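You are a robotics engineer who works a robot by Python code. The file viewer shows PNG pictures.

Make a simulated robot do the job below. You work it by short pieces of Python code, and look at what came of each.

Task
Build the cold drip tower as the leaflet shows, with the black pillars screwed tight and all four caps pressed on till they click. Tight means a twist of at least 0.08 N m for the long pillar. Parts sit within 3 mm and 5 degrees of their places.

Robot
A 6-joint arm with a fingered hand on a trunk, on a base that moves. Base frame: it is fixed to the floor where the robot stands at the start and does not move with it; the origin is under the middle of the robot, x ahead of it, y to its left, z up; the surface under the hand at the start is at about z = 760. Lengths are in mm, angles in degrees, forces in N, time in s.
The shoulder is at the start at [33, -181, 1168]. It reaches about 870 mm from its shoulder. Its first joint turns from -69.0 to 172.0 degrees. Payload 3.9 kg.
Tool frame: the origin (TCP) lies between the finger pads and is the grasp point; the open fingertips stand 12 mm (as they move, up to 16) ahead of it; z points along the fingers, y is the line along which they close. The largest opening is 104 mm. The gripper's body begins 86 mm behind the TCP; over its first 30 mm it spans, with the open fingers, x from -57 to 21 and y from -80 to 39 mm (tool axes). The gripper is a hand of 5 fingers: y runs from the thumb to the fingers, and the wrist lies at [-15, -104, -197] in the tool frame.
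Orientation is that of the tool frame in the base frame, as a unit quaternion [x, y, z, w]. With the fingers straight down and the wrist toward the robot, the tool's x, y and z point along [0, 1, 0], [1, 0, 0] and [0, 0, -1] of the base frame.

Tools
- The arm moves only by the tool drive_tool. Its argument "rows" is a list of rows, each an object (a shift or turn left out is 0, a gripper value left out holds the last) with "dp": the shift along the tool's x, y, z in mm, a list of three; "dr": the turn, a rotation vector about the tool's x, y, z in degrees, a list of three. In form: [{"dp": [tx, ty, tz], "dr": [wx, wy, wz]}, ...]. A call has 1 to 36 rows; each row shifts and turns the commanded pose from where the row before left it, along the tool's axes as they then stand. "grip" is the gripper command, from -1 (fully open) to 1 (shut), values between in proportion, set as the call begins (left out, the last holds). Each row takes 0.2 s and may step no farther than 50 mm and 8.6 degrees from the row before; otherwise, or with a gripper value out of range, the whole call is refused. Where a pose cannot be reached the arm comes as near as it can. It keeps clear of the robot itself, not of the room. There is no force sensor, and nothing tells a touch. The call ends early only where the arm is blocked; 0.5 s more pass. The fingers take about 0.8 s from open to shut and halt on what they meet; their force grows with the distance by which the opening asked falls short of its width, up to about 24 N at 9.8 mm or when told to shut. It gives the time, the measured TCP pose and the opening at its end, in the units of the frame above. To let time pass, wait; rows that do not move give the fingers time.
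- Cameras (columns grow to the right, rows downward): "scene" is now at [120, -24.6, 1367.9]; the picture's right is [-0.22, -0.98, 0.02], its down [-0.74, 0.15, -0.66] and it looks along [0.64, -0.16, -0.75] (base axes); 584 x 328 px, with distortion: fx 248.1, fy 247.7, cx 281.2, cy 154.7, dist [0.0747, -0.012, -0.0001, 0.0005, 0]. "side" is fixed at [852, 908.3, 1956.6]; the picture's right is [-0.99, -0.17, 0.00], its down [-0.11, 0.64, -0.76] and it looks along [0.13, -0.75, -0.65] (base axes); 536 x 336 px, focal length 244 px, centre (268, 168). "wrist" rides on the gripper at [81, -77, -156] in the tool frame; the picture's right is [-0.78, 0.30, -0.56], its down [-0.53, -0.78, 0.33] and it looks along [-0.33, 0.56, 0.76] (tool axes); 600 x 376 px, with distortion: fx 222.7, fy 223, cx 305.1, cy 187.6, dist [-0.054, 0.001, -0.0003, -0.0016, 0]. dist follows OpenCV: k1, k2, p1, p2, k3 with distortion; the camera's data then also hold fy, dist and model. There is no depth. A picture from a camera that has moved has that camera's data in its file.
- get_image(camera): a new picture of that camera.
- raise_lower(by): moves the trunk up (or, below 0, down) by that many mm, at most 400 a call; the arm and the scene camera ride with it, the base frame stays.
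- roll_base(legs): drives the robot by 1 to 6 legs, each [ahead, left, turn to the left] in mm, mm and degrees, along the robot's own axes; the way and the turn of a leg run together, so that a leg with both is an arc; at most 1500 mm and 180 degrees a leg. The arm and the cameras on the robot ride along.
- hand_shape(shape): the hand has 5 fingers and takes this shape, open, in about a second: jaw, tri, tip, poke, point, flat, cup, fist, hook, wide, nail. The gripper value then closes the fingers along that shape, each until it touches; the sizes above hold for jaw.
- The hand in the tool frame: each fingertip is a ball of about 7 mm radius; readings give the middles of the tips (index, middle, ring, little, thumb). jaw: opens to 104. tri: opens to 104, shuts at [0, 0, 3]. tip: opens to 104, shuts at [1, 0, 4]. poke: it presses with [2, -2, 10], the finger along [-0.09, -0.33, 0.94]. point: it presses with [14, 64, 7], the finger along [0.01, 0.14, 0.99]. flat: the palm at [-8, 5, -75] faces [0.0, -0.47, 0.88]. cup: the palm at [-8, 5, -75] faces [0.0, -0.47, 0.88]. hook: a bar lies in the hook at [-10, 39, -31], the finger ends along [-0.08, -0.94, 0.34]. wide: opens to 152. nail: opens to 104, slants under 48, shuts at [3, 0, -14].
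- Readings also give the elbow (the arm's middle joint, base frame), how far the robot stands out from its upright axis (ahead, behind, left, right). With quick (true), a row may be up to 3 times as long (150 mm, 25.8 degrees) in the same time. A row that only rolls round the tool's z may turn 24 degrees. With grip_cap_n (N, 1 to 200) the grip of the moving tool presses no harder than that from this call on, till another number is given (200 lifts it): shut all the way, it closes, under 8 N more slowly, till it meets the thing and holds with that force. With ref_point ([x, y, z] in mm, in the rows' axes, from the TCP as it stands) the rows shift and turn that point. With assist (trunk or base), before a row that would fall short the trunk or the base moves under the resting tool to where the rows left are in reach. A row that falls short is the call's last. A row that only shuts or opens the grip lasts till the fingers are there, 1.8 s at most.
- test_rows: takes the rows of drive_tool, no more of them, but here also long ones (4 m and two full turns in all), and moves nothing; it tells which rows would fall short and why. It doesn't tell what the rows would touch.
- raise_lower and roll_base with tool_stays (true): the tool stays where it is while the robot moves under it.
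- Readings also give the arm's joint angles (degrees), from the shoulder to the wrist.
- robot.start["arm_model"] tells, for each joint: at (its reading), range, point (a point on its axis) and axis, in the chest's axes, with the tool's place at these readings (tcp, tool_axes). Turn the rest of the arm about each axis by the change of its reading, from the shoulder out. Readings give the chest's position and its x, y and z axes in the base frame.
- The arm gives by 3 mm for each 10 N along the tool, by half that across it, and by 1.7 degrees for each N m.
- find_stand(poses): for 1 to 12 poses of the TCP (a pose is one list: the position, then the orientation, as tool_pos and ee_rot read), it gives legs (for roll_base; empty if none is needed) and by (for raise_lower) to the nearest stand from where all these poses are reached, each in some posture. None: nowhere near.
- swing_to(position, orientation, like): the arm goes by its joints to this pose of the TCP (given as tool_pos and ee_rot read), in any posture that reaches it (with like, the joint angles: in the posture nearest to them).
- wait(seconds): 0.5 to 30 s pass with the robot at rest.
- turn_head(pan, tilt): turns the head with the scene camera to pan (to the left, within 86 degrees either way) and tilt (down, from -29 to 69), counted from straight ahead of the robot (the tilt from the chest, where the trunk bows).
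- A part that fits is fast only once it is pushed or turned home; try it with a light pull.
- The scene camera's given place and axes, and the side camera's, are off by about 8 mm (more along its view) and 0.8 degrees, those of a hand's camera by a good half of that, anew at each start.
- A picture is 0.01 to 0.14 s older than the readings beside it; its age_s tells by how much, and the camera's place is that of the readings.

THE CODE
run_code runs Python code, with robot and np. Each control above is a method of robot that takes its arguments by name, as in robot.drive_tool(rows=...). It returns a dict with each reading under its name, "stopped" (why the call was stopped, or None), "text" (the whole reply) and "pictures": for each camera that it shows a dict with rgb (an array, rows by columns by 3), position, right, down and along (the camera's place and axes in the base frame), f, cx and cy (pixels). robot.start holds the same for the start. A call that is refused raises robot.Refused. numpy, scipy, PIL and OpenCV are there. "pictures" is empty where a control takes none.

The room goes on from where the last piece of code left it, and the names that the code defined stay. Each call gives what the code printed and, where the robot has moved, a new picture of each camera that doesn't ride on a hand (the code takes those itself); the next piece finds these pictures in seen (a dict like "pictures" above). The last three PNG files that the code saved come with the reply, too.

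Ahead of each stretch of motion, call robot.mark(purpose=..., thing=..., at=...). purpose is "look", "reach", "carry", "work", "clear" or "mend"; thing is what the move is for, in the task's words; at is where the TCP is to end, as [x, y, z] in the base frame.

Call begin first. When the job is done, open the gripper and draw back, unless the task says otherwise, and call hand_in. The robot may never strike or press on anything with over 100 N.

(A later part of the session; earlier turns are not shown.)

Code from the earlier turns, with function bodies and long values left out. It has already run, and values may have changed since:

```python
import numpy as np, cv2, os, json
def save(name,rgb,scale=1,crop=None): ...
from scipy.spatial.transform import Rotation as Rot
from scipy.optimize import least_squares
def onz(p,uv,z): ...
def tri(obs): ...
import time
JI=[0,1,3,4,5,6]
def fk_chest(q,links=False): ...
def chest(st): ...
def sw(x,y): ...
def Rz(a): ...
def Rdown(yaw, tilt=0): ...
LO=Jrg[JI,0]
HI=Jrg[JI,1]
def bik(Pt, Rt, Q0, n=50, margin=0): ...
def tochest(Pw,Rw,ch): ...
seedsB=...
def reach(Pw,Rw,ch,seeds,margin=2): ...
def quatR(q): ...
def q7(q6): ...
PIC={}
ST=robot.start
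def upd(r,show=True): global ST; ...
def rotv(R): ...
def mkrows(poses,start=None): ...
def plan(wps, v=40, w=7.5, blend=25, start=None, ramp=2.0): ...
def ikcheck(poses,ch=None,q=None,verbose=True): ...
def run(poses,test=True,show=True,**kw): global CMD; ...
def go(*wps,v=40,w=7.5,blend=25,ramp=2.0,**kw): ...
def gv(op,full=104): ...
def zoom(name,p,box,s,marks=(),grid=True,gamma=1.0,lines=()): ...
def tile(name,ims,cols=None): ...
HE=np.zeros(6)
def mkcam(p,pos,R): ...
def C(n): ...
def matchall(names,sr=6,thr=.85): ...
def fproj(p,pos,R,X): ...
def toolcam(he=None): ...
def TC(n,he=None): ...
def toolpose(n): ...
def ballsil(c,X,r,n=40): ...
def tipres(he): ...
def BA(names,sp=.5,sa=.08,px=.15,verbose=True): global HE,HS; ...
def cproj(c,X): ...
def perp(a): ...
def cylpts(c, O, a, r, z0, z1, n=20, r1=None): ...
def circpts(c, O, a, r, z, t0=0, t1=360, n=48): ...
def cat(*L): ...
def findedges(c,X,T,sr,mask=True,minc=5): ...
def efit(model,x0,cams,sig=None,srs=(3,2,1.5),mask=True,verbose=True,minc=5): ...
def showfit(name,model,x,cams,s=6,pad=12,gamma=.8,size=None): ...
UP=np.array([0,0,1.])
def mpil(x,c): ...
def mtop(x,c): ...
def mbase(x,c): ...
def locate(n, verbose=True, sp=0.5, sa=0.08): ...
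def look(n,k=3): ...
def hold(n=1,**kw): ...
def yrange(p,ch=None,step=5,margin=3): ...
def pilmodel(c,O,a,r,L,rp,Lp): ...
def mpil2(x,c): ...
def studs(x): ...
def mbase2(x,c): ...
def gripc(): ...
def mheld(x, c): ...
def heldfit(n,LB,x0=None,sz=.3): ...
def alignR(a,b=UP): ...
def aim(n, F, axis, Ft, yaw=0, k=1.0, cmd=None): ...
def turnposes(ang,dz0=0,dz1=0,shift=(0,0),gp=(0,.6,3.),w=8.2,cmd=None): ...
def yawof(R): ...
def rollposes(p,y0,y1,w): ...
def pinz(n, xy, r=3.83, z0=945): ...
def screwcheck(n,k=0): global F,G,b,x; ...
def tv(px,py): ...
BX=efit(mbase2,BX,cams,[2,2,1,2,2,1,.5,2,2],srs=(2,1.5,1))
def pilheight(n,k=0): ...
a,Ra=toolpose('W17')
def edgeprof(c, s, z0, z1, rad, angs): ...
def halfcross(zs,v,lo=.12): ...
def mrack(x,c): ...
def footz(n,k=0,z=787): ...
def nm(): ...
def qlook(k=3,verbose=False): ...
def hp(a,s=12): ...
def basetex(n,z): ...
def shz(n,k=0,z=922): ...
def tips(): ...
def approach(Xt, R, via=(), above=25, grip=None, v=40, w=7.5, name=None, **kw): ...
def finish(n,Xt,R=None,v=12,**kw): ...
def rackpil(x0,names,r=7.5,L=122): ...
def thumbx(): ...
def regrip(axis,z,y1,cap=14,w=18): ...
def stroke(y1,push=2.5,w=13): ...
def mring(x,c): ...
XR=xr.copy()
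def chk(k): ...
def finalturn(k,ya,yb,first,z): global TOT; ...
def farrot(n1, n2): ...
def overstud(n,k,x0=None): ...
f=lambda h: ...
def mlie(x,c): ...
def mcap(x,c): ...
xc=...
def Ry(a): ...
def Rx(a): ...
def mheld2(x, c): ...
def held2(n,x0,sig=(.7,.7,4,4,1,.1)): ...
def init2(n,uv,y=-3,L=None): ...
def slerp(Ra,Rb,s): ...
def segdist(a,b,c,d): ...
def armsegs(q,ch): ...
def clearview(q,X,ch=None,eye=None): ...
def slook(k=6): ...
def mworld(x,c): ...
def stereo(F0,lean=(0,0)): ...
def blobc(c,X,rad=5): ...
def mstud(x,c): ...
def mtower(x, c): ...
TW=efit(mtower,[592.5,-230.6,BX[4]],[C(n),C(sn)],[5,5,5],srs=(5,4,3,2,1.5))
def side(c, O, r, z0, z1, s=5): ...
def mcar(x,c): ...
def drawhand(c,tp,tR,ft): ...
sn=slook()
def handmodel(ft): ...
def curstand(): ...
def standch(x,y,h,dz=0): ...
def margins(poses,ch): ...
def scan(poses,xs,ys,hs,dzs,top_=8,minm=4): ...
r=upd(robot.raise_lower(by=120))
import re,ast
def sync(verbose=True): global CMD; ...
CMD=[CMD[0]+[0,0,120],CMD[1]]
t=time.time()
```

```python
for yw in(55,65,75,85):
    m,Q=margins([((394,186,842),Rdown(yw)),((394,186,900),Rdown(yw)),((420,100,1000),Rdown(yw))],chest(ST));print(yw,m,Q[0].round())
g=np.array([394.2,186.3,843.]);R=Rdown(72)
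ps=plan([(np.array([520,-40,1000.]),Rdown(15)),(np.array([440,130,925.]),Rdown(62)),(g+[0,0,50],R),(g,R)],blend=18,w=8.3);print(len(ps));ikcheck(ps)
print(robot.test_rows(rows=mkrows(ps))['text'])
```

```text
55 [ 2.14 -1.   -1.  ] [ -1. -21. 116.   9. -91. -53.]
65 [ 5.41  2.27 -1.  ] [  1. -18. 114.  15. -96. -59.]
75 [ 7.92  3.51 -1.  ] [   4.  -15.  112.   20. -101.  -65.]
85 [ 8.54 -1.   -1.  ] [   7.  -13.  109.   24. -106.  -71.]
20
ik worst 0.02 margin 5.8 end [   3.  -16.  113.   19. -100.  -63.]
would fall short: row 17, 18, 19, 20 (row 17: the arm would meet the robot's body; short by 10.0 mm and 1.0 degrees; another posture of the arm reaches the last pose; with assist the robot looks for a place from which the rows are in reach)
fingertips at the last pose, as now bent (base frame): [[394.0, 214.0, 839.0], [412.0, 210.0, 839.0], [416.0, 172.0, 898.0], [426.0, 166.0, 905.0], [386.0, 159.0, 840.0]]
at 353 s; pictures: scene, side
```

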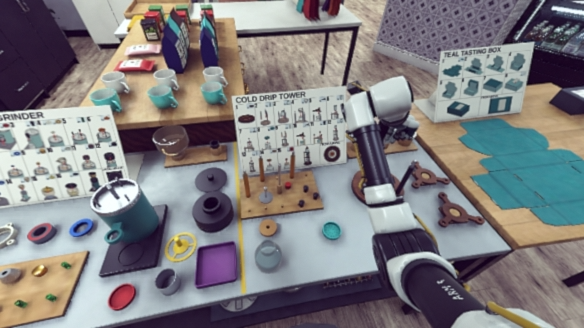

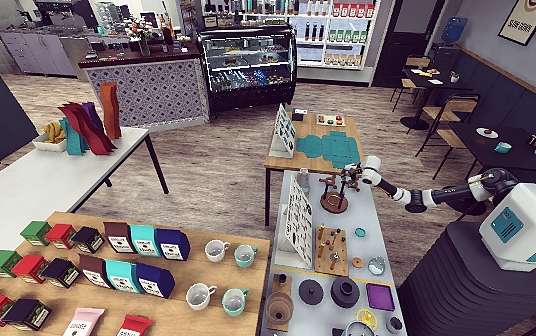

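```python
Q=np.array(ST['joint angles'])[JI][None]
for i,(p,R_) in enumerate(ps[:18]):
    Q,e=bik(*tochest(p,R_,chest(ST)),Q,30)
    if i>12: print(i+1,Q[0].round(),(fk_chest(q7(Q[0]),True)[2][2:5]).round().tolist())
def qmargin(Q):
    m=np.minimum(Q-LO,HI-Q).min(1);body=Q[:,1]+6+np.clip(Q[:,0]-12,0,60)*.45
    return np.nan_to_num(np.minimum(m,body+4),nan=-1)
def margins(poses,ch):
    Q=reach(np.array([p for p,_ in poses],float),[R for _,R in poses],ch,seedsB[:3],0);return qmargin(Q),Q
def standch(x,y,h,dz=0):
    cp,Cc=chest(ST);s=curstand();R0=Rz(-s[2]);cl=R0@(cp-np.array([s[0],s[1],0]));Cl=R0@Cc
    z0_,z1_=cp[2],cp[2]+dz;bow=lambda z:np.clip(5.1+(1170.4-z)*4.4/120.7,0,30);fw=lambda z:(bow(z)-5.1)*4.6
    cl=cl+[fw(z1_)-fw(z0_),0,dz];Cl=Ry(bow(z1_)-bow(z0_))@Cl;R=Rz(h);return R@cl+np.array([x,y,0]),R@Cl
def scan(poses,xs,ys,hs,dzs,top_=8,minm=4):
    S_=[(x,y,h,dz) for x in xs for y in ys for h in hs for dz in dzs];Pc=[];Rc=[]
    for s in S_:
        a,b_=tochest(np.array([p for p,_ in poses],float),[R for _,R in poses],standch(*s));Pc.append(a);Rc.append(b_)
    Q=reach(np.vstack(Pc),np.vstack(Rc),(np.zeros(3),np.eye(3)),seedsB[:3],0)
    M=qmargin(Q).reshape(len(S_),-1).min(1);cs=curstand()
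    cost=[np.hypot(s[0]-cs[0],s[1]-cs[1])+5*abs(s[2]-cs[2])+abs(s[3]) for s in S_]
    o=[i for i in np.argsort(cost) if M[i]>=minm][:top_];print([(S_[i],round(M[i])) for i in o])
for yw in(26,45,60,75):
    print(yw);scan([((394,186,842),Rdown(yw)),((394,186,890),Rdown(yw)),((592,-231,864),Rdown(26)),((592,-231,1038),Rdown(26))],[-30,5,30],range(240,421,20),[5,15,25],[0,-40],8,5)
```

```text
14 [  13.    7.  121.   31. -101.  -27.] [[144.0, -220.0, -311.0], [234.0, -217.0, -265.0], [403.0, -259.0, -139.0]]
15 [  13.    2.  120.   30. -104.  -35.] [[141.0, -188.0, -315.0], [232.0, -187.0, -270.0], [404.0, -238.0, -151.0]]
16 [  12.   -4.  119.   28. -107.  -44.] [[136.0, -153.0, -315.0], [229.0, -155.0, -274.0], [404.0, -215.0, -164.0]]
17 [   9.  -11.  119.   22. -108.  -52.] [[121.0, -114.0, -314.0], [215.0, -118.0, -277.0], [393.0, -189.0, -180.0]]
18 [   6.  -17.  118.   18. -108.  -60.] [[104.0, -81.0, -310.0], [201.0, -86.0, -280.0], [384.0, -166.0, -200.0]]
26
[((5, 300, 15, 0), 9), ((30, 300, 15, 0), 6), ((30, 320, 15, 0), 5), ((-30, 280, 15, -40), 6)]
45
[((5, 260, 15, 0), 8), ((-30, 240, 15, 0), 5), ((-30, 260, 15, 0), 11), ((5, 280, 15, 0), 10), ((5, 300, 15, 0), 10), ((5, 260, 15, -40), 6), ((30, 300, 15, 0), 6), ((30, 320, 5, -40), 5)]
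60
[((5, 240, 15, 0), 9), ((30, 300, 5, 0), 11), ((5, 260, 15, 0), 13), ((-30, 240, 15, 0), 12), ((-30, 260, 15, 0), 17), ((5, 280, 15, 0), 12), ((5, 240, 15, -40), 8), ((5, 300, 5, -40), 8)]
75
[((30, 280, 5, 0), 7), ((5, 240, 15, 0), 14), ((30, 300, 5, 0), 9), ((5, 260, 15, 0), 16), ((-30, 240, 15, 0), 15), ((-30, 260, 15, 0), 18), ((5, 280, 15, 0), 15), ((5, 240, 15, -40), 8)]
at 353 s; pictures: none, as the robot has not moved
```

```python
def rollto(x,y,h,**kw):
    s=curstand();dh=h-s[2];d=Rz(-(s[2]+dh/2))@np.array([x-s[0],y-s[1],0]);k_=1 if abs(dh)<.1 else np.radians(dh/2)/np.sin(np.radians(dh/2))
    r=upd(robot.roll_base(legs=[[round(d[0]*k_,1),round(d[1]*k_,1),round(dh,1)]],**kw),False);print('stand',r['robot x, y, heading'],'stop',r['stopped'],'tool',r['tool_pos'],'open',r['opening']);sync(False)
robot.mark(purpose='reach',thing='carafe',at=[394,186,843])
rollto(5,275,15);print(CMD[0],yawof(CMD[1]))
g=np.array([394.2,186.3,843.]);R=Rdown(55)
ps=plan([(np.array([450,140,950.]),Rdown(35)),(g+[0,0,65],R),(g+[0,0,32],R)],blend=18,w=8.3);ikcheck(ps)
print(robot.test_rows(rows=mkrows(ps+[(g,R)]))['text'])
run(ps,grip=gv(64));n=qlook(verbose=True);save('w.png',PIC[n]['rgb'],2)
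zoom('a.png',PIC[n],(190,150,370,340),5);
```

```text
stand [7.9, 275.4, 14.7] stop None tool [626.9, -9.1, 1021.9] open 39.2
[ 626.41   -9.87 1021.87] -47.445943522924175
ik worst 0.04 margin 9.7 end [ -9.  10. 130.  31. -87. -28.]
every row is in reach
fingertips at the last pose, as now bent (base frame): [[403.0, 214.0, 839.0], [417.0, 203.0, 839.0], [411.0, 166.0, 898.0], [419.0, 158.0, 905.0], [378.0, 164.0, 840.0]]
t 358.7 stop None pos [393.8, 187.0, 876.7] err [-0.4  0.7  1.7] rot err [ 0.03  0.11 -0.02] open 65.1 j [-8.7, 8.4, 0.0, 130.3, 29.1, -88.5, -28.6]
W96: 21 lm, corr [ 0.16  0.27 -0.23  0.    0.07  0.08] med 0.07 tool [394.53 186.02 875.84] vs cmd [ 0.33 -0.28  0.84] [-0.03 -0.04 -0.1 ]
at 359 s; pictures: scene, side, w.png, a.png
```

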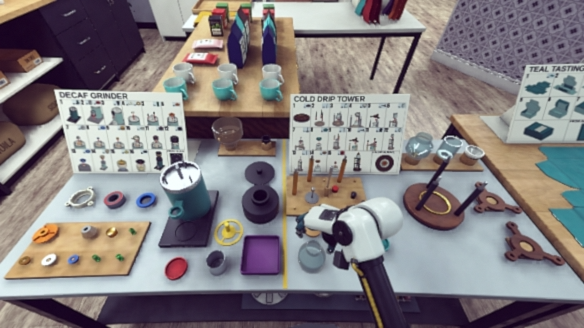

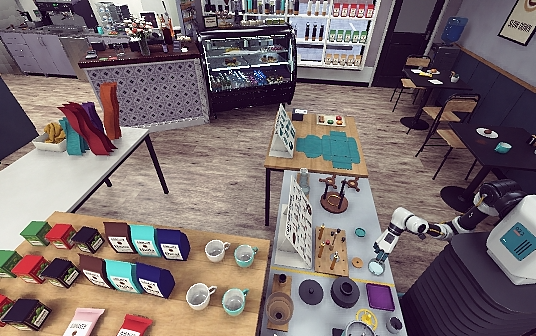

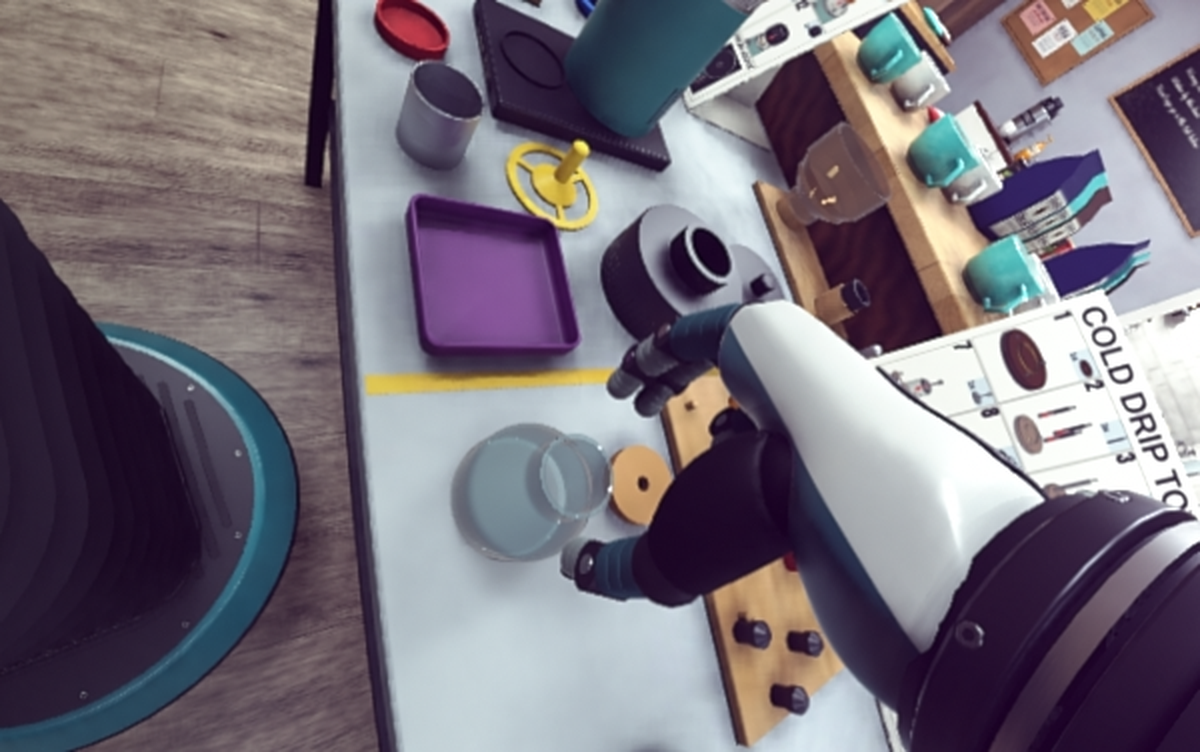

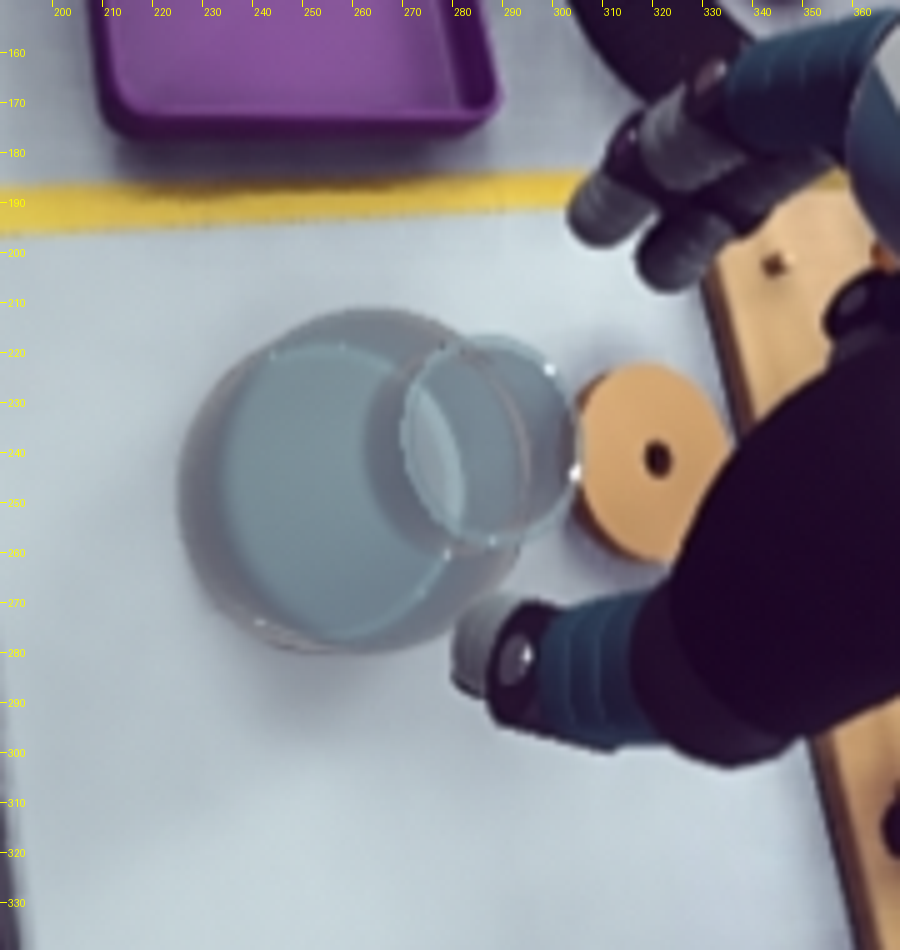

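```python
def revpts(c,O,a,prof,n=72,m=8):
    L=[circpts(c,O,a,r,z,0,360,n) for z,r in prof]
    for (z0,r0),(z1,r1) in zip(prof[:-1],prof[1:]):
        if z1-z0>2: L.append(cylpts(c,O,a,r0,z0,z1,m,r1))
    return cat(*L)
def silmask(c,O,a,prof,X,tol=.12):
    a=np.array(a,float)/np.linalg.norm(a);o=c['position']-np.array(O,float);d=X-c['position'];zs=np.array([z for z,r in prof]);rs=np.array([r for z,r in prof])
    zz=np.unique(np.r_[np.linspace(zs[0],zs[-1],120),zs]);t=(zz[None]-o@a)/(d@a)[:,None];Pp=o+t[...,None]*d[:,None];rad=np.linalg.norm(Pp-zz[None,:,None]*a,axis=2)
    return (rad-np.interp(zz,zs+np.arange(len(zs))*1e-6,rs)).min(1)>-tol
def rfit(geo,x0,cams,sig,srs=(3,2,1.5),mask=True,extra=None,verbose=True,minc=4,keep=None):
    # geo(x) -> O, axis, profile ; fits the outer outline (plus extra edges)
    x=np.array(x0,float)
    for sr in srs:
        M={id(c):silmask(c,*geo(x),revpts(c,*geo(x))[0]) for c in cams}
        if keep is not None:
            for c in cams: M[id(c)]&=keep(c,cproj(c,revpts(c,*geo(x))[0]))
        def model(x_,c):
            X,T=revpts(c,*geo(x_));r=(X[M[id(c)]],T[M[id(c)]])
            return r if extra is None else cat(r,extra(x_,c))
        xs=efit2(model,x,x0,cams,sig,sr,mask,minc,verbose and sr==srs[-1]);x=xs
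    return x,model
def efit2(model,x,x0,cams,sig,sr,mask,minc,verbose):
    x0=np.array(x0,float);sig=np.array(sig,float);E=[findedges(c,*model(x,c),sr,mask,minc) for c in cams]
    def f(x):
        r=np.concatenate([(((cproj(c,model(x,c)[0])-e[0])*e[1]).sum(1))[e[2]]/.3 for c,e in zip(cams,E)]);r=np.sign(r)*np.sqrt(2*np.log1p(r**2/2))
        return np.r_[r,(x-x0)/sig]
    s=least_squares(f,x,x_scale=np.minimum(sig,1),max_nfev=25)
    if verbose: print('fit',s.x,'sd',np.sqrt(np.diag(np.linalg.inv(s.jac.T@s.jac))),'n',[int(e[2].sum()) for e in E],'med',np.round(np.median(np.abs(s.fun[:-len(x)]))*.3,2))
    return s.x
def gcar(x): return [x[0],x[1],0],UP,[(763.5,x[2]-3),(767,x[2]),(x[3],x[2]),(x[7],x[8]),(x[4],x[5]),(x[6],x[5])]
ex_=lambda x,c: circpts(c,[x[0],x[1],0],UP,x[5],x[6],-110,110,24)
cams=[C(n_) for n_ in('W1',n,'W69','W78')]
XC,mc=rfit(gcar,[394,186,39.5,792,835,20.5,846,815,33],cams,[3,3,1,6,4,1.5,3,.01,4],extra=ex_)
showfit('a.png',mc,XC,cams[:3],size=620,pad=8)
```

```text
fit [394.66 186.69  39.07 793.61 835.    20.41 845.92 815.    31.43] sd [0.04 0.05 0.04 0.34 4.   0.04 0.14 0.01 0.09] n [143, 92, 79, 75] med 0.3
at 359 s; pictures: a.png
```

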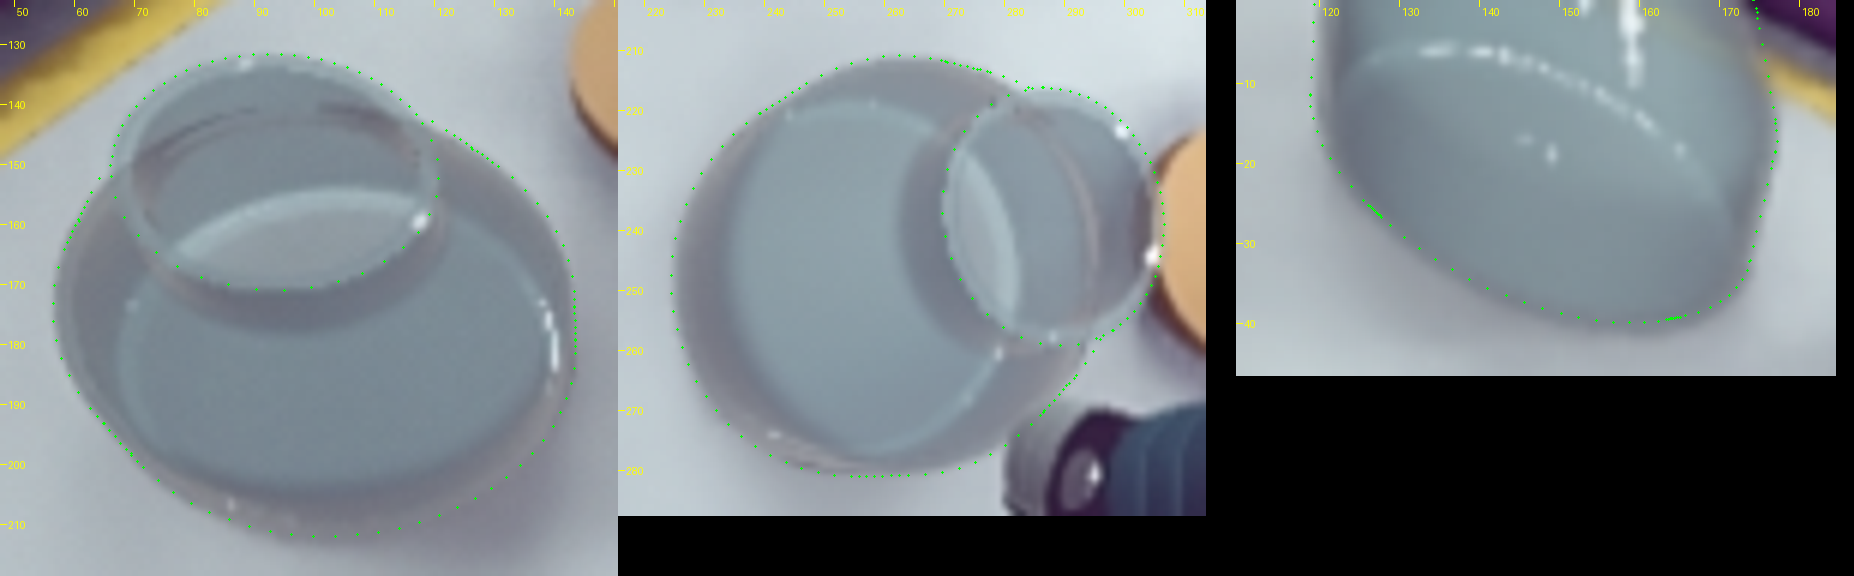

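```python
g=np.array([XC[0],XC[1],843.3])-R@np.array([0,.3,0])
finish(n,g,v=14,grip=gv(56))
hold(1,grip=1,grip_cap_n=12);print(tips());assert ST['opening']>30
n0=qlook(verbose=True)
robot.mark(purpose='carry',thing='carafe',at=[592,-231,864])
go((CMD[0]+[0,0,45],CMD[1]),v=20);print(tips());assert ST['opening']>30
n=qlook(verbose=True)
def heldrev(prof,zg):
    # x: offset at the grip height (2), lean (2, deg), height slip ; tool frame
    def geo(x):
        a=np.array([np.radians(x[2]),np.radians(x[3]),-1.]);a/=np.linalg.norm(a);return np.array([x[0],x[1],x[4]])-a*zg,a,prof
    return geo
PCAR=gcar(XC)[2];ZG=toolpose(n0)[0][2];geoH=heldrev(PCAR,ZG)
def exH(x,c): O,a,_=geoH(x);return circpts(c,O,a,XC[5],XC[6],-60,60,14)
for n_ in(n0,n): xh,mh=rfit(geoH,[0,0,0,0,0],[TC(n_)],[1.5,1.5,3,3,.5],extra=exH)
showfit('a.png',mh,xh,[TC(n)],size=700,pad=12)
```

```text
t 359.9 stop None pos [395.3, 186.7, 843.3] err [ 1.14 -0.03  0.84] rot err [ 0.03  0.11 -0.02] open 54.4 j [-10.2, 7.5, 0.0, 125.4, 28.5, -83.1, -32.0]
t 361.7 stop None pos [395.2, 186.7, 843.1] err [ 1.04 -0.03  0.64] rot err [ 0.    0.   -0.02] open 35.5 j [-10.3, 7.5, 0.0, 125.4, 28.4, -83.1, -32.1]
[[9.0, 24.4, 4.4], [-7.5, 24.0, 2.9], [0.2, -24.2, 3.1]]
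W97: 24 lm, corr [ 0.17  0.03  0.32 -0.05 -0.08  0.03] med 0.08 tool [394.77 185.79 843.45] vs cmd [ 0.61 -0.94  0.99] [-0.04  0.09 -0.08]
t 363.0 stop None pos [394.2, 186.3, 887.2] err [ 0.04 -0.43 -0.26] rot err [ 0.    0.   -0.02] open 34.8 j [-8.1, 9.1, 0.0, 131.9, 29.7, -90.3, -27.1]
[[9.0, 24.4, 4.4], [-8.5, 24.2, 3.2], [0.2, -24.2, 3.1]]
W98: 19 lm, corr [ 0.21  0.07 -0.14 -0.    0.05  0.03] med 0.08 tool [394.11 185.12 887.47] vs cmd [-0.06 -1.61  0.01] [-0.07 -0.02 -0.09]
fit [ 0.62  0.34 -0.16 -0.23 -0.01] sd [0.18 0.31 0.13 0.2  0.39] n [65] med 0.12
fit [ 0.21 -0.04 -1.15 -0.44  0.27] sd [0.17 0.29 0.13 0.19 0.37] n [67] med 0.13
Traceback (most recent call last):
  File "code90", line 17, in <module>
    showfit('a.png',mh,xh,[TC(n)],size=700,pad=12)
    ~~~~~~~^^^^^^^^^^^^^^^^^^^^^^^^^^^^^^^^^^^^^^^
  File "code17", line 99, in showfit
    uv=cproj(c,model(x,c)[0]);H,W=c['rgb'].shape[:2]
               ~~~~~^^^^^
  File "code89", line 19, in model
    X,T=revpts(c,*geo(x_));r=(X[M[id(c)]],T[M[id(c)]])
                                ~^^^^^^^
KeyError: 139686322819648
at 363 s; pictures: scene, side
```

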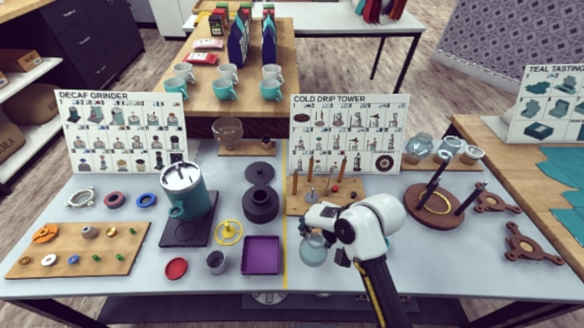

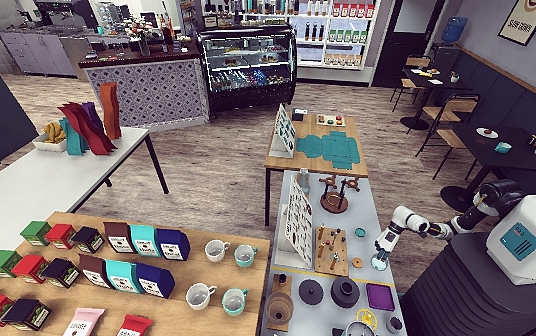

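```python
_TC={}
def TC(n,he=None):
    if he is not None: return mkcam(PIC[n],*toolcam(he))
    if n not in _TC or not np.allclose(_TC[n][1],HE): _TC[n]=(mkcam(PIC[n],*toolcam()),HE.copy())
    return _TC[n][0]
R1=Rdown(26);cen=np.array([XR[0]+.5,XR[1]+.1,0])
wp=[(np.array([425,110,935.]),Rdown(48)),(np.array([500,-70,1040.]),Rdown(30)),(cen+[0,0,1042],R1)]
ps=plan(wp,v=30,w=6,blend=20);wv,mm=ikcheck(ps);print([np.round(p).astype(int).tolist() for p,_ in ps]);assert wv<.5
run(ps);print(tips());assert ST['opening']>30
def tower(n,extra=()):
    return efit(mtower,TW,[C(n)]+[C(e) for e in extra],[3,3,3],srs=(3,2,1.5))
def heldpose(n,geo,x,zref):
    O,a,prof=geo(x);tp,tR=toolpose(n);return tp+tR@(O+a*zref),tR@a
n=qlook(verbose=True);xh,mh=rfit(geoH,xh,[TC(n)],[1.5,1.5,3,3,.5],extra=exH);B,a=heldpose(n,geoH,xh,763.5);print('bottom',B,np.degrees(a[:2]))
TW=tower(n);save('w.png',PIC[n]['rgb'],2)
```

```text
ik worst 635.81 margin 0.0 end [-47. 106.  53.  -6.  45. 102.]
[[398, 177, 893], [405, 159, 905], [415, 136, 919], [424, 112, 933], [434, 89, 947], [443, 66, 961], [453, 42, 975], [463, 19, 988], [473, -5, 1002], [483, -28, 1016], [492, -51, 1029], [504, -76, 1039], [518, -101, 1040], [532, -126, 1041], [547, -151, 1041], [561, -176, 1041], [576, -201, 1042], [587, -221, 1042], [593, -231, 1042]]
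Traceback (most recent call last):
  File "code91", line 9, in <module>
    ps=plan(wp,v=30,w=6,blend=20);wv,mm=ikcheck(ps);print([np.round(p).astype(int).tolist() for p,_ in ps]);assert wv<.5
                                                                                                                   ^^^^^
AssertionError
at 363 s; pictures: none, as the robot has not moved
```

```python
for z in(900,950,1000,1042):
    print(z,[(xy,yrange((*xy,z),step=10,margin=2)) for xy in[(440,110),(480,40),(530,0),(500,-60),(560,-60),(470,-130),(592,-231)]])
```

```text
900 [((440, 110), [(-80, 110)]), ((480, 40), [(-80, 110)]), ((530, 0), [(-90, 110)]), ((500, -60), [(-80, 10), (40, 110)]), ((560, -60), [(-100, 110)]), ((470, -130), [(-100, -50), (60, 110)]), ((592, -231), [(-110, 40)])]
950 [((440, 110), [(-70, 110)]), ((480, 40), [(-70, 110)]), ((530, 0), [(-70, 100)]), ((500, -60), [(-90, -20), (60, 110)]), ((560, -60), [(-80, 100)]), ((470, -130), [(-130, -100), (-70, -60), (80, 110)]), ((592, -231), [(-120, 40)])]
1000 [((440, 110), [(-60, 110)]), ((480, 40), [(-50, 10), (70, 110)]), ((530, 0), [(-50, 100)]), ((500, -60), [(-90, -40), (70, 100)]), ((560, -60), [(-70, 90)]), ((470, -130), [(-130, -100), (-70, -70), (90, 110)]), ((592, -231), [(-120, 50)])]
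1042 [((440, 110), [(-40, -40), (60, 110)]), ((480, 40), [(-50, 0), (70, 110)]), ((530, 0), [(-30, 0), (50, 100)]), ((500, -60), [(-90, -40), (80, 100)]), ((560, -60), [(-50, -10), (40, 90)]), ((470, -130), [(-130, -90), (100, 110)]), ((592, -231), [(-130, -20), (10, 50)])]
at 363 s; pictures: none, as the robot has not moved
```

```python
wp=[(np.array([460,90,915.]),Rdown(55)),(np.array([560,-15,960.]),Rdown(50)),(np.array([612,-85,1040.]),Rdown(42)),(cen+[0,0,1040],R1)]
ps=plan(wp,v=30,w=6,blend=20);wv,mm=ikcheck(ps);print([np.round(p).astype(int).tolist() for p,_ in ps]);assert wv<.5
run(ps);print(tips());assert ST['opening']>30
def tower(n,extra=()):
    return efit(mtower,TW,[C(n)]+[C(e) for e in extra],[3,3,3],srs=(3,2,1.5))
def heldpose(n,geo,x,zref):
    O,a,prof=geo(x);tp,tR=toolpose(n);return tp+tR@(O+a*zref),tR@a
n=qlook(verbose=True);xh,mh=rfit(geoH,xh,[TC(n)],[1.5,1.5,3,3,.5],extra=exH);B,a=heldpose(n,geoH,xh,763.5);print('bottom',B,np.degrees(a[:2]))
print(tower(n));save('w.png',PIC[n]['rgb'],2);showfit('a.png',mh,xh,[TC(n)],size=600,pad=12)
```

```text
ik worst 0.04 margin 13.0 end [ 22.  70.  69.  83. -71. -32.]
[[401, 177, 890], [413, 159, 895], [429, 135, 902], [445, 112, 909], [462, 89, 916], [480, 69, 924], [499, 49, 933], [518, 29, 941], [537, 9, 950], [556, -11, 960], [571, -29, 976], [583, -47, 996], [596, -64, 1016], [608, -82, 1034], [609, -110, 1040], [605, -139, 1040], [601, -167, 1040], [597, -196, 1040], [594, -219, 1040], [593, -231, 1040]]
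t 367.5 stop None pos [595.7, -231.4, 1039.0] err [ 2.81 -0.71 -1.  ] rot err [-0.04  0.16 -0.01] open 34.7 j [19.8, 71.7, 0.0, 72.1, 84.1, -70.2, -29.6]
[[9.0, 24.4, 4.4], [-8.5, 24.2, 3.2], [0.2, -24.2, 3.1]]
W99: 135 lm, corr [ 0.72 -0.46 -0.42  0.09 -0.02  0.04] med 0.06 tool [ 594.26 -232.   1039.53] vs cmd [ 1.37 -1.31 -0.47] [-0.3   0.19 -0.1 ]
fit [ 0.23  0.15 -0.71 -0.26  0.49] sd [0.18 0.42 0.13 0.33 0.39] n [64] med 0.18
bottom [ 593.91 -231.1   959.1 ] [ 0.27 -0.45]
fit [ 593.11 -231.61   -6.93] sd [0.08 0.07 0.13] n [163] med 0.24
[ 593.11 -231.61   -6.93]
at 368 s; pictures: scene, side, w.png, a.png
```

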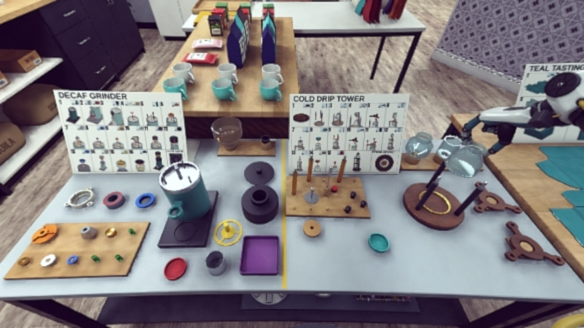

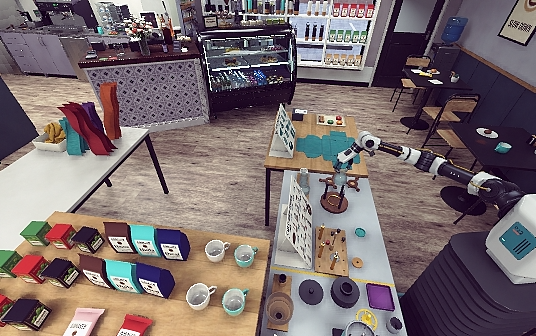

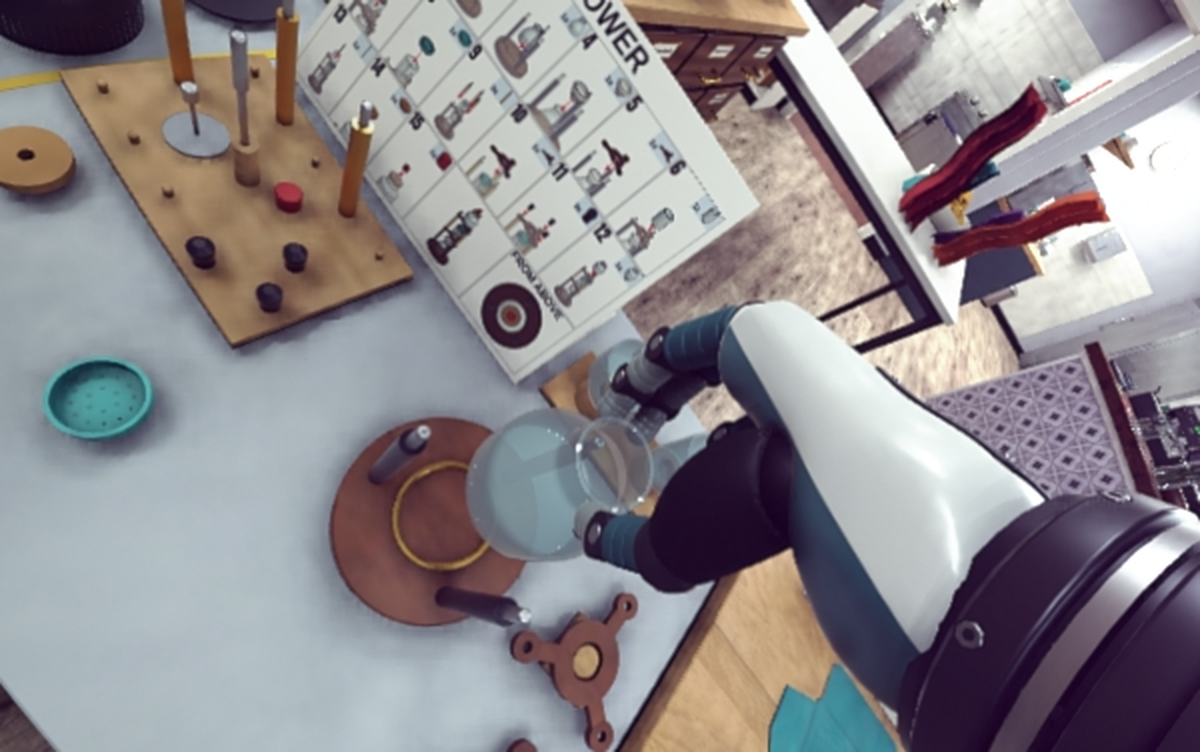

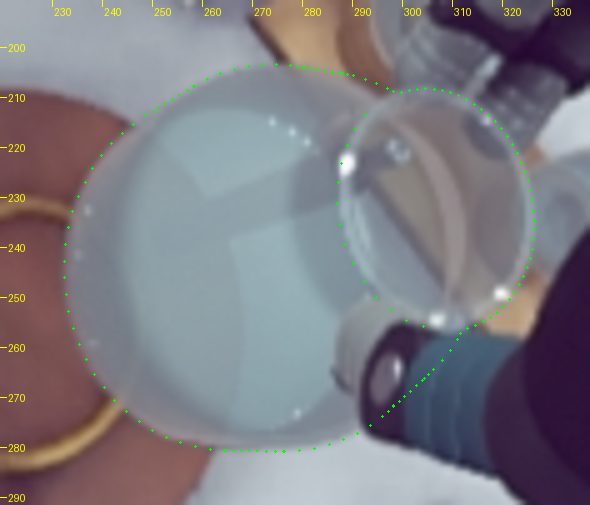

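```python
TW=tower(n,['W93','W90','W78']);XR[:2]=TW[:2]
def pillars(top_=943,sh=919):
    out=[]
    for j in range(3):
        a=np.radians(TW[2]+120*j);x_,y_=TW[0]+BX[5]*np.cos(a),TW[1]+BX[5]*np.sin(a)
        out+=[(np.array([x_,y_,784.]),np.array([x_,y_,sh-5.]),7.5),(np.array([x_,y_,sh*1.]),np.array([x_,y_,top_-3.]),4)]
    return out
def handclear(p,R,ft,obs):
    return min((segdist(p+R@a,p+R@b_,c_,d_)-r-r2,i) for i,(a,b_,r) in enumerate(handmodel(ft)) for c_,d_,r2 in obs)
ft=np.array(ST['fingertips']);fo=ft.copy();fo[:2,1]+=8;fo[4,1]-=8
print([(yw,np.round(handclear(np.r_[TW[:2],864],Rdown(yw),ft,pillars()),1).tolist(),np.round(handclear(np.r_[TW[:2],864],Rdown(yw),fo,pillars()),1).tolist()) for yw in(16,21,26,31,36)])
ps=plan([aim(n,B,a,[TW[0],TW[1],799],k=.5)],v=28);assert ikcheck(ps)[0]<.5
run(ps);print(tips())
n=qlook(verbose=True);xh,mh=rfit(geoH,xh,[TC(n)],[1.5,1.5,3,3,.5],extra=exH);B,a=heldpose(n,geoH,xh,763.5);print('bottom',B,np.degrees(a[:2]))
print(tower(n));zoom('a.png',PIC[n],(120,130,400,370),4);
```

```text
fit [ 592.82 -230.88   -7.03] sd [0.03 0.04 0.06] n [165, 107, 149, 119] med 0.25
[(16, [3.0, 3.0], [1.4, 3.0]), (21, [6.8, 3.0], [5.9, 3.0]), (26, [11.0, 3.0], [10.6, 3.0]), (31, [10.9, 14.0], [9.0, 14.0]), (36, [7.8, 14.0], [5.5, 14.0])]
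ik worst 0.01 margin 45.9 end [ 22.  56.  54.  76. -62. -47.]
t 369.7 stop None pos [594.0, -230.1, 878.5] err [ 2.39  0.06 -1.4 ] rot err [ 0.19  0.29 -0.01] open 33.5 j [22.3, 55.5, 0.0, 54.3, 75.3, -62.0, -46.3]
[[7.8, 24.0, 4.4], [-8.3, 23.9, 3.8], [0.2, -24.2, 3.1]]
W100: 60 lm, corr [ 1.14 -0.26  0.01  0.01 -0.07 -0.02] med 0.06 tool [ 593.68 -231.1   879.17] vs cmd [ 2.07 -0.95 -0.73] [-0.08  0.32 -0.09]
fit [-1.1  -3.5  -0.82 -2.69 -0.16] sd [0.2  0.31 0.15 0.2  0.37] n [68] med 0.24
bottom [ 593.62 -231.38  799.48] [-1.87 -1.61]
fit [ 592.92 -231.39   -8.32] sd [0.08 0.06 0.21] n [96] med 0.3
[ 592.92 -231.39   -8.32]
at 370 s; pictures: scene, side, a.png
```

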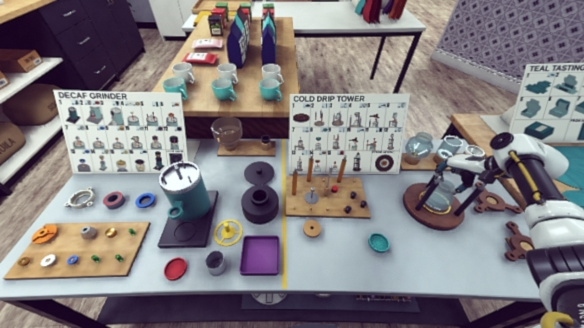

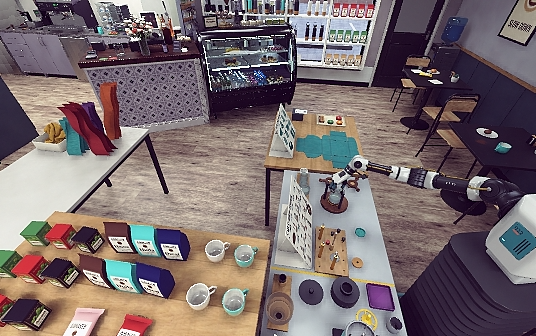

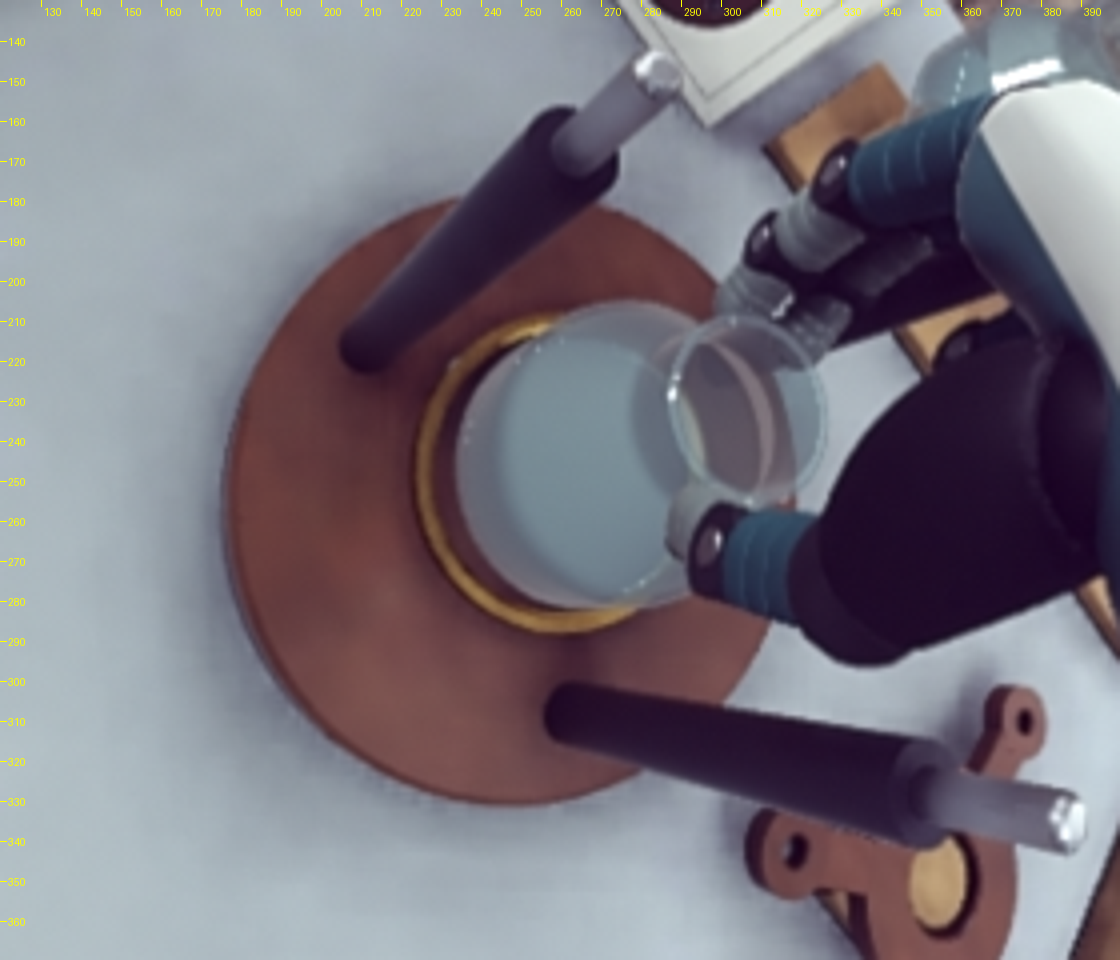

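```python
go((CMD[0]+[-.8,.5,-6],CMD[1]),(CMD[0]+[-.8,.5,783.3-B[2]],CMD[1]),v=6,blend=2)
n=qlook(verbose=True)
print(toolpose(n)[0][2]-(ZG-763.5))
assert abs(toolpose(n)[0][2]-(ZG-763.5)-784)<2
robot.mark(purpose='clear',thing='carafe',at=[*TW[:2],975])
hold(1,grip=gv(52));n=qlook(verbose=True)
def gcar2(x): return [x[0],x[1],x[2]],[np.radians(x[3]),np.radians(x[4]),1],PCAR
def exC(x,c): O,a,_=gcar2(x);return circpts(c,O,a,XC[5],XC[6],-110,110,24)
sn=slook();cams=[C(n),C(sn)]
xc,mc=rfit(gcar2,[*TW[:2],20.7,0,0],cams,[2,2,1,1,1],extra=exC,srs=(2,1.5))
def mpills(x,c): return cat(*[cylpts(c,[x[0]+BX[5]*np.cos(np.radians(x[2]+120*j)),x[1]+BX[5]*np.sin(np.radians(x[2]+120*j)),0],UP,7.5 if c['cam']=='wrist' else 7,792,910,20) for j in((1,2) if c['cam']=='wrist' else range(3))])
print(efit(mpills,TW,cams,[3,3,3],srs=(2,1.5)),TW)
showfit('a.png',mc,xc,cams,size=700,pad=25)
```

```text
t 370.9 stop None pos [592.9, -230.4, 868.0] err [ 2.09 -0.74  4.28] rot err [ 0.01 -0.   -0.27] open 33.9 j [23.6, 54.1, 0.0, 51.4, 74.7, -61.2, -48.8]
W101: 55 lm, corr [ 1.27  0.25 -0.51  0.01  0.01  0.  ] med 0.07 tool [ 592.98 -231.65  867.15] vs cmd [ 2.17 -2.    3.43] [-0.12  0.01 -0.07]
787.2016735550648
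Traceback (most recent call last):
  File "code95", line 5, in <module>
    assert abs(toolpose(n)[0][2]-(ZG-763.5)-784)<2
           ^^^^^^^^^^^^^^^^^^^^^^^^^^^^^^^^^^^^^^^
AssertionError
at 371 s; pictures: scene, side
```

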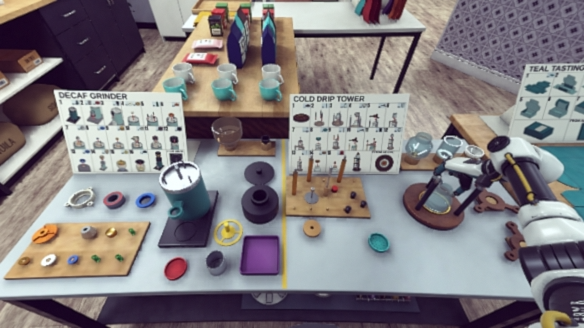

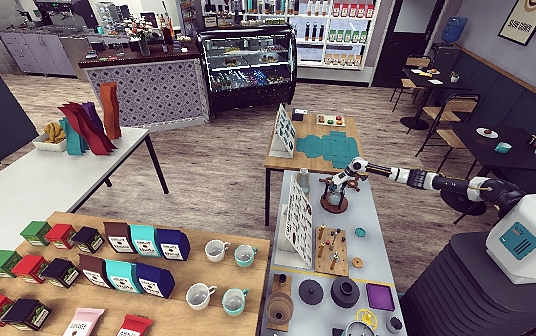

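```python
xh,mh=rfit(geoH,[0,0,0,0,0],[TC(n)],[.7,.7,3,3,.5],extra=exH);B,a=heldpose(n,geoH,xh,763.5);print('bottom',B,np.degrees(a[:2]))
sn=slook();locate(sn)
tile('a.png',[zoom(None,PIC[n],(200,180,340,310),7),zoom(None,PIC[sn],(395,165,475,235),12)])
# table height from the yellow tape
def mtape(x,c):
    t=np.linspace(350,520,30)[:,None];u=np.array([1,x[3]/100,0]);return cat((np.array([0,x[0],x[2]])+t*u,np.tile(u,(30,1))),(np.array([0,x[1],x[2]])+t*u,np.tile(u,(30,1))))
print(onz(C('W96'),(220,186),762),onz(C('W96'),(220,194.5),762),onz(C('W96'),(290,184),762))
efit(mtape,[262,275,762,0],[C(n_) for n_ in('W1','W96','W3','W69','W65')],[5,5,4,1],srs=(4,3,2,1.5));
```

```text
fit [ 0.12  0.15 -0.27  0.64 -0.04] sd [0.17 0.33 0.13 0.25 0.38] n [65] med 0.14
bottom [ 592.25 -232.01  787.25] [0.57 0.38]
S13: 129 lm, corr [ 0.03 -0.18 -0.1   0.03 -0.   -0.01] med 0.11
[359.88 268.23 762.  ] [358.81 257.09 762.  ] [464.56 271.31 762.  ]
fit [246.28 258.35 760.89   2.76] sd [0.32 0.33 0.12 0.07] n [60, 37, 36, 40, 21] med 0.14
at 371 s; pictures: a.png
```

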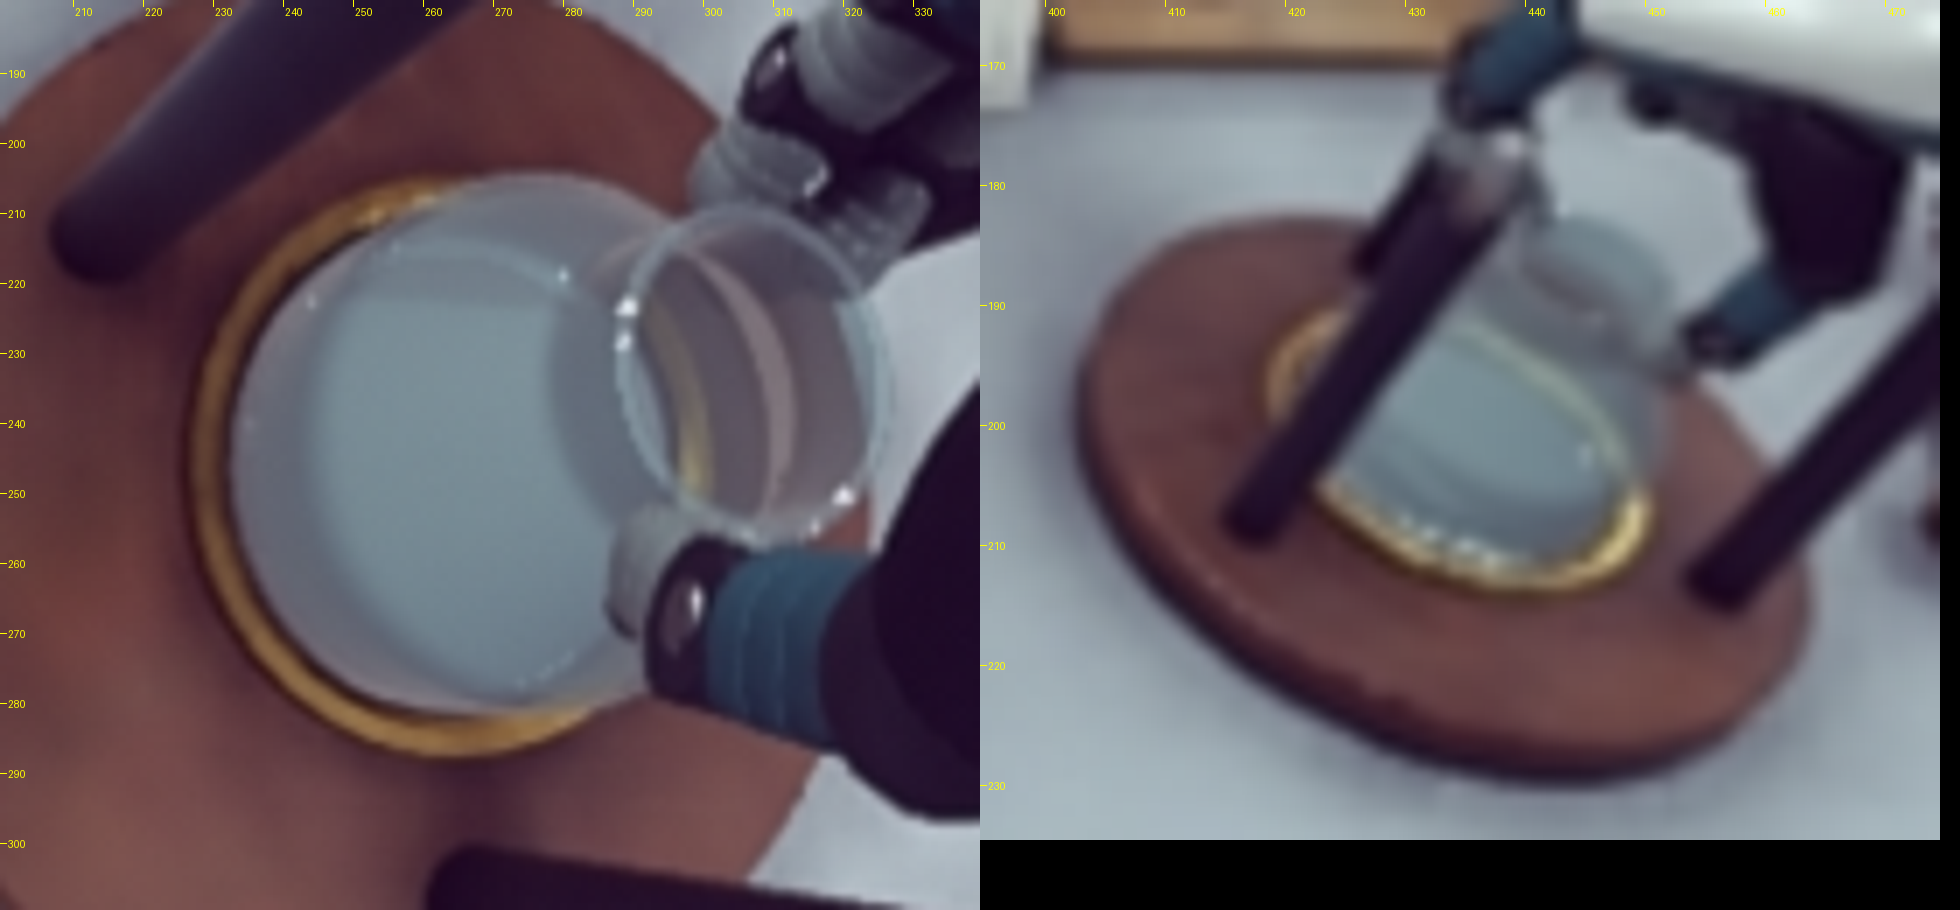

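```python
robot.mark(purpose='clear',thing='carafe',at=[*TW[:2],985])
p0=CMD[0].copy()
ps=[(p0+[0,0,2],CMD[1]),(p0+[0,0,3.5],CMD[1])];ps+=plan([(np.r_[p0[:2],985],CMD[1])],v=30,start=ps[-1]);run(ps,grip=gv(52))
n=qlook(verbose=True);sn=slook()
def gcar2(x): return [x[0],x[1],x[2]],[np.radians(x[3]),np.radians(x[4]),1],PCAR
def exC(x,c): O,a,_=gcar2(x);return circpts(c,O,a,XC[5],XC[6],-110,110,24)
cams=[C(n),C(sn)]
xc,mc=rfit(gcar2,[*TW[:2],23.6,0,0],cams[:1],[2,2,.3,.01,.01],extra=exC,srs=(2,1.5))
def mpills(x,c): return cat(*[cylpts(c,[x[0]+BX[5]*np.cos(np.radians(x[2]+120*j)),x[1]+BX[5]*np.sin(np.radians(x[2]+120*j)),0],UP,7.5 if c['cam']=='wrist' else 7,792,910,20) for j in((1,2) if c['cam']=='wrist' else range(3))])
print(efit(mpills,TW,cams,[3,3,3],srs=(2,1.5)),TW,tower(n))
showfit('b.png',mc,xc,cams[:1],size=500,pad=25)
print(tri([(C('W53'),sw(207,57)),(C('W6'),sw(765,594)),(C('W25'),sw(415,124))]))
tile('a.png',[side(C(n_),(803,-446),45,750,880,4) for n_ in('W53','W6','W25','W70','W73','W0','W80','W77')],4)
```

```text
t 373.7 stop None pos [592.0, -228.9, 985.5] err [1.19 0.76 0.5 ] rot err [-0.16  0.38 -0.17] open 52.9 j [15.3, 68.5, 0.0, 70.5, 83.4, -64.9, -32.3]
W102: 107 lm, corr [-0.1  -0.66 -0.15  0.02  0.08  0.02] med 0.06 tool [ 590.81 -229.92  985.22] vs cmd [ 0.   -0.27  0.22] [-0.16  0.41 -0.1 ]
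fit [ 592.51 -231.04   23.59   -0.      0.  ] sd [0.17 0.15 0.23 0.01 0.01] n [140] med 0.12
fit [ 591.79 -230.26   -6.92] sd [0.08 0.07 0.09] n [72, 115] med 0.1
fit [ 592.41 -230.35   -7.82] sd [0.08 0.06 0.09] n [170] med 0.28
[ 591.79 -230.26   -6.92] [ 592.82 -230.88   -7.03] [ 592.41 -230.35   -7.82]
(array([ 807.97, -444.32,  824.79]), [array([ 0.1, -1.1]), array([-1.1, -0.4]), array([ 0.1, -0.6])])
at 374 s; pictures: scene, side, b.png, a.png
```

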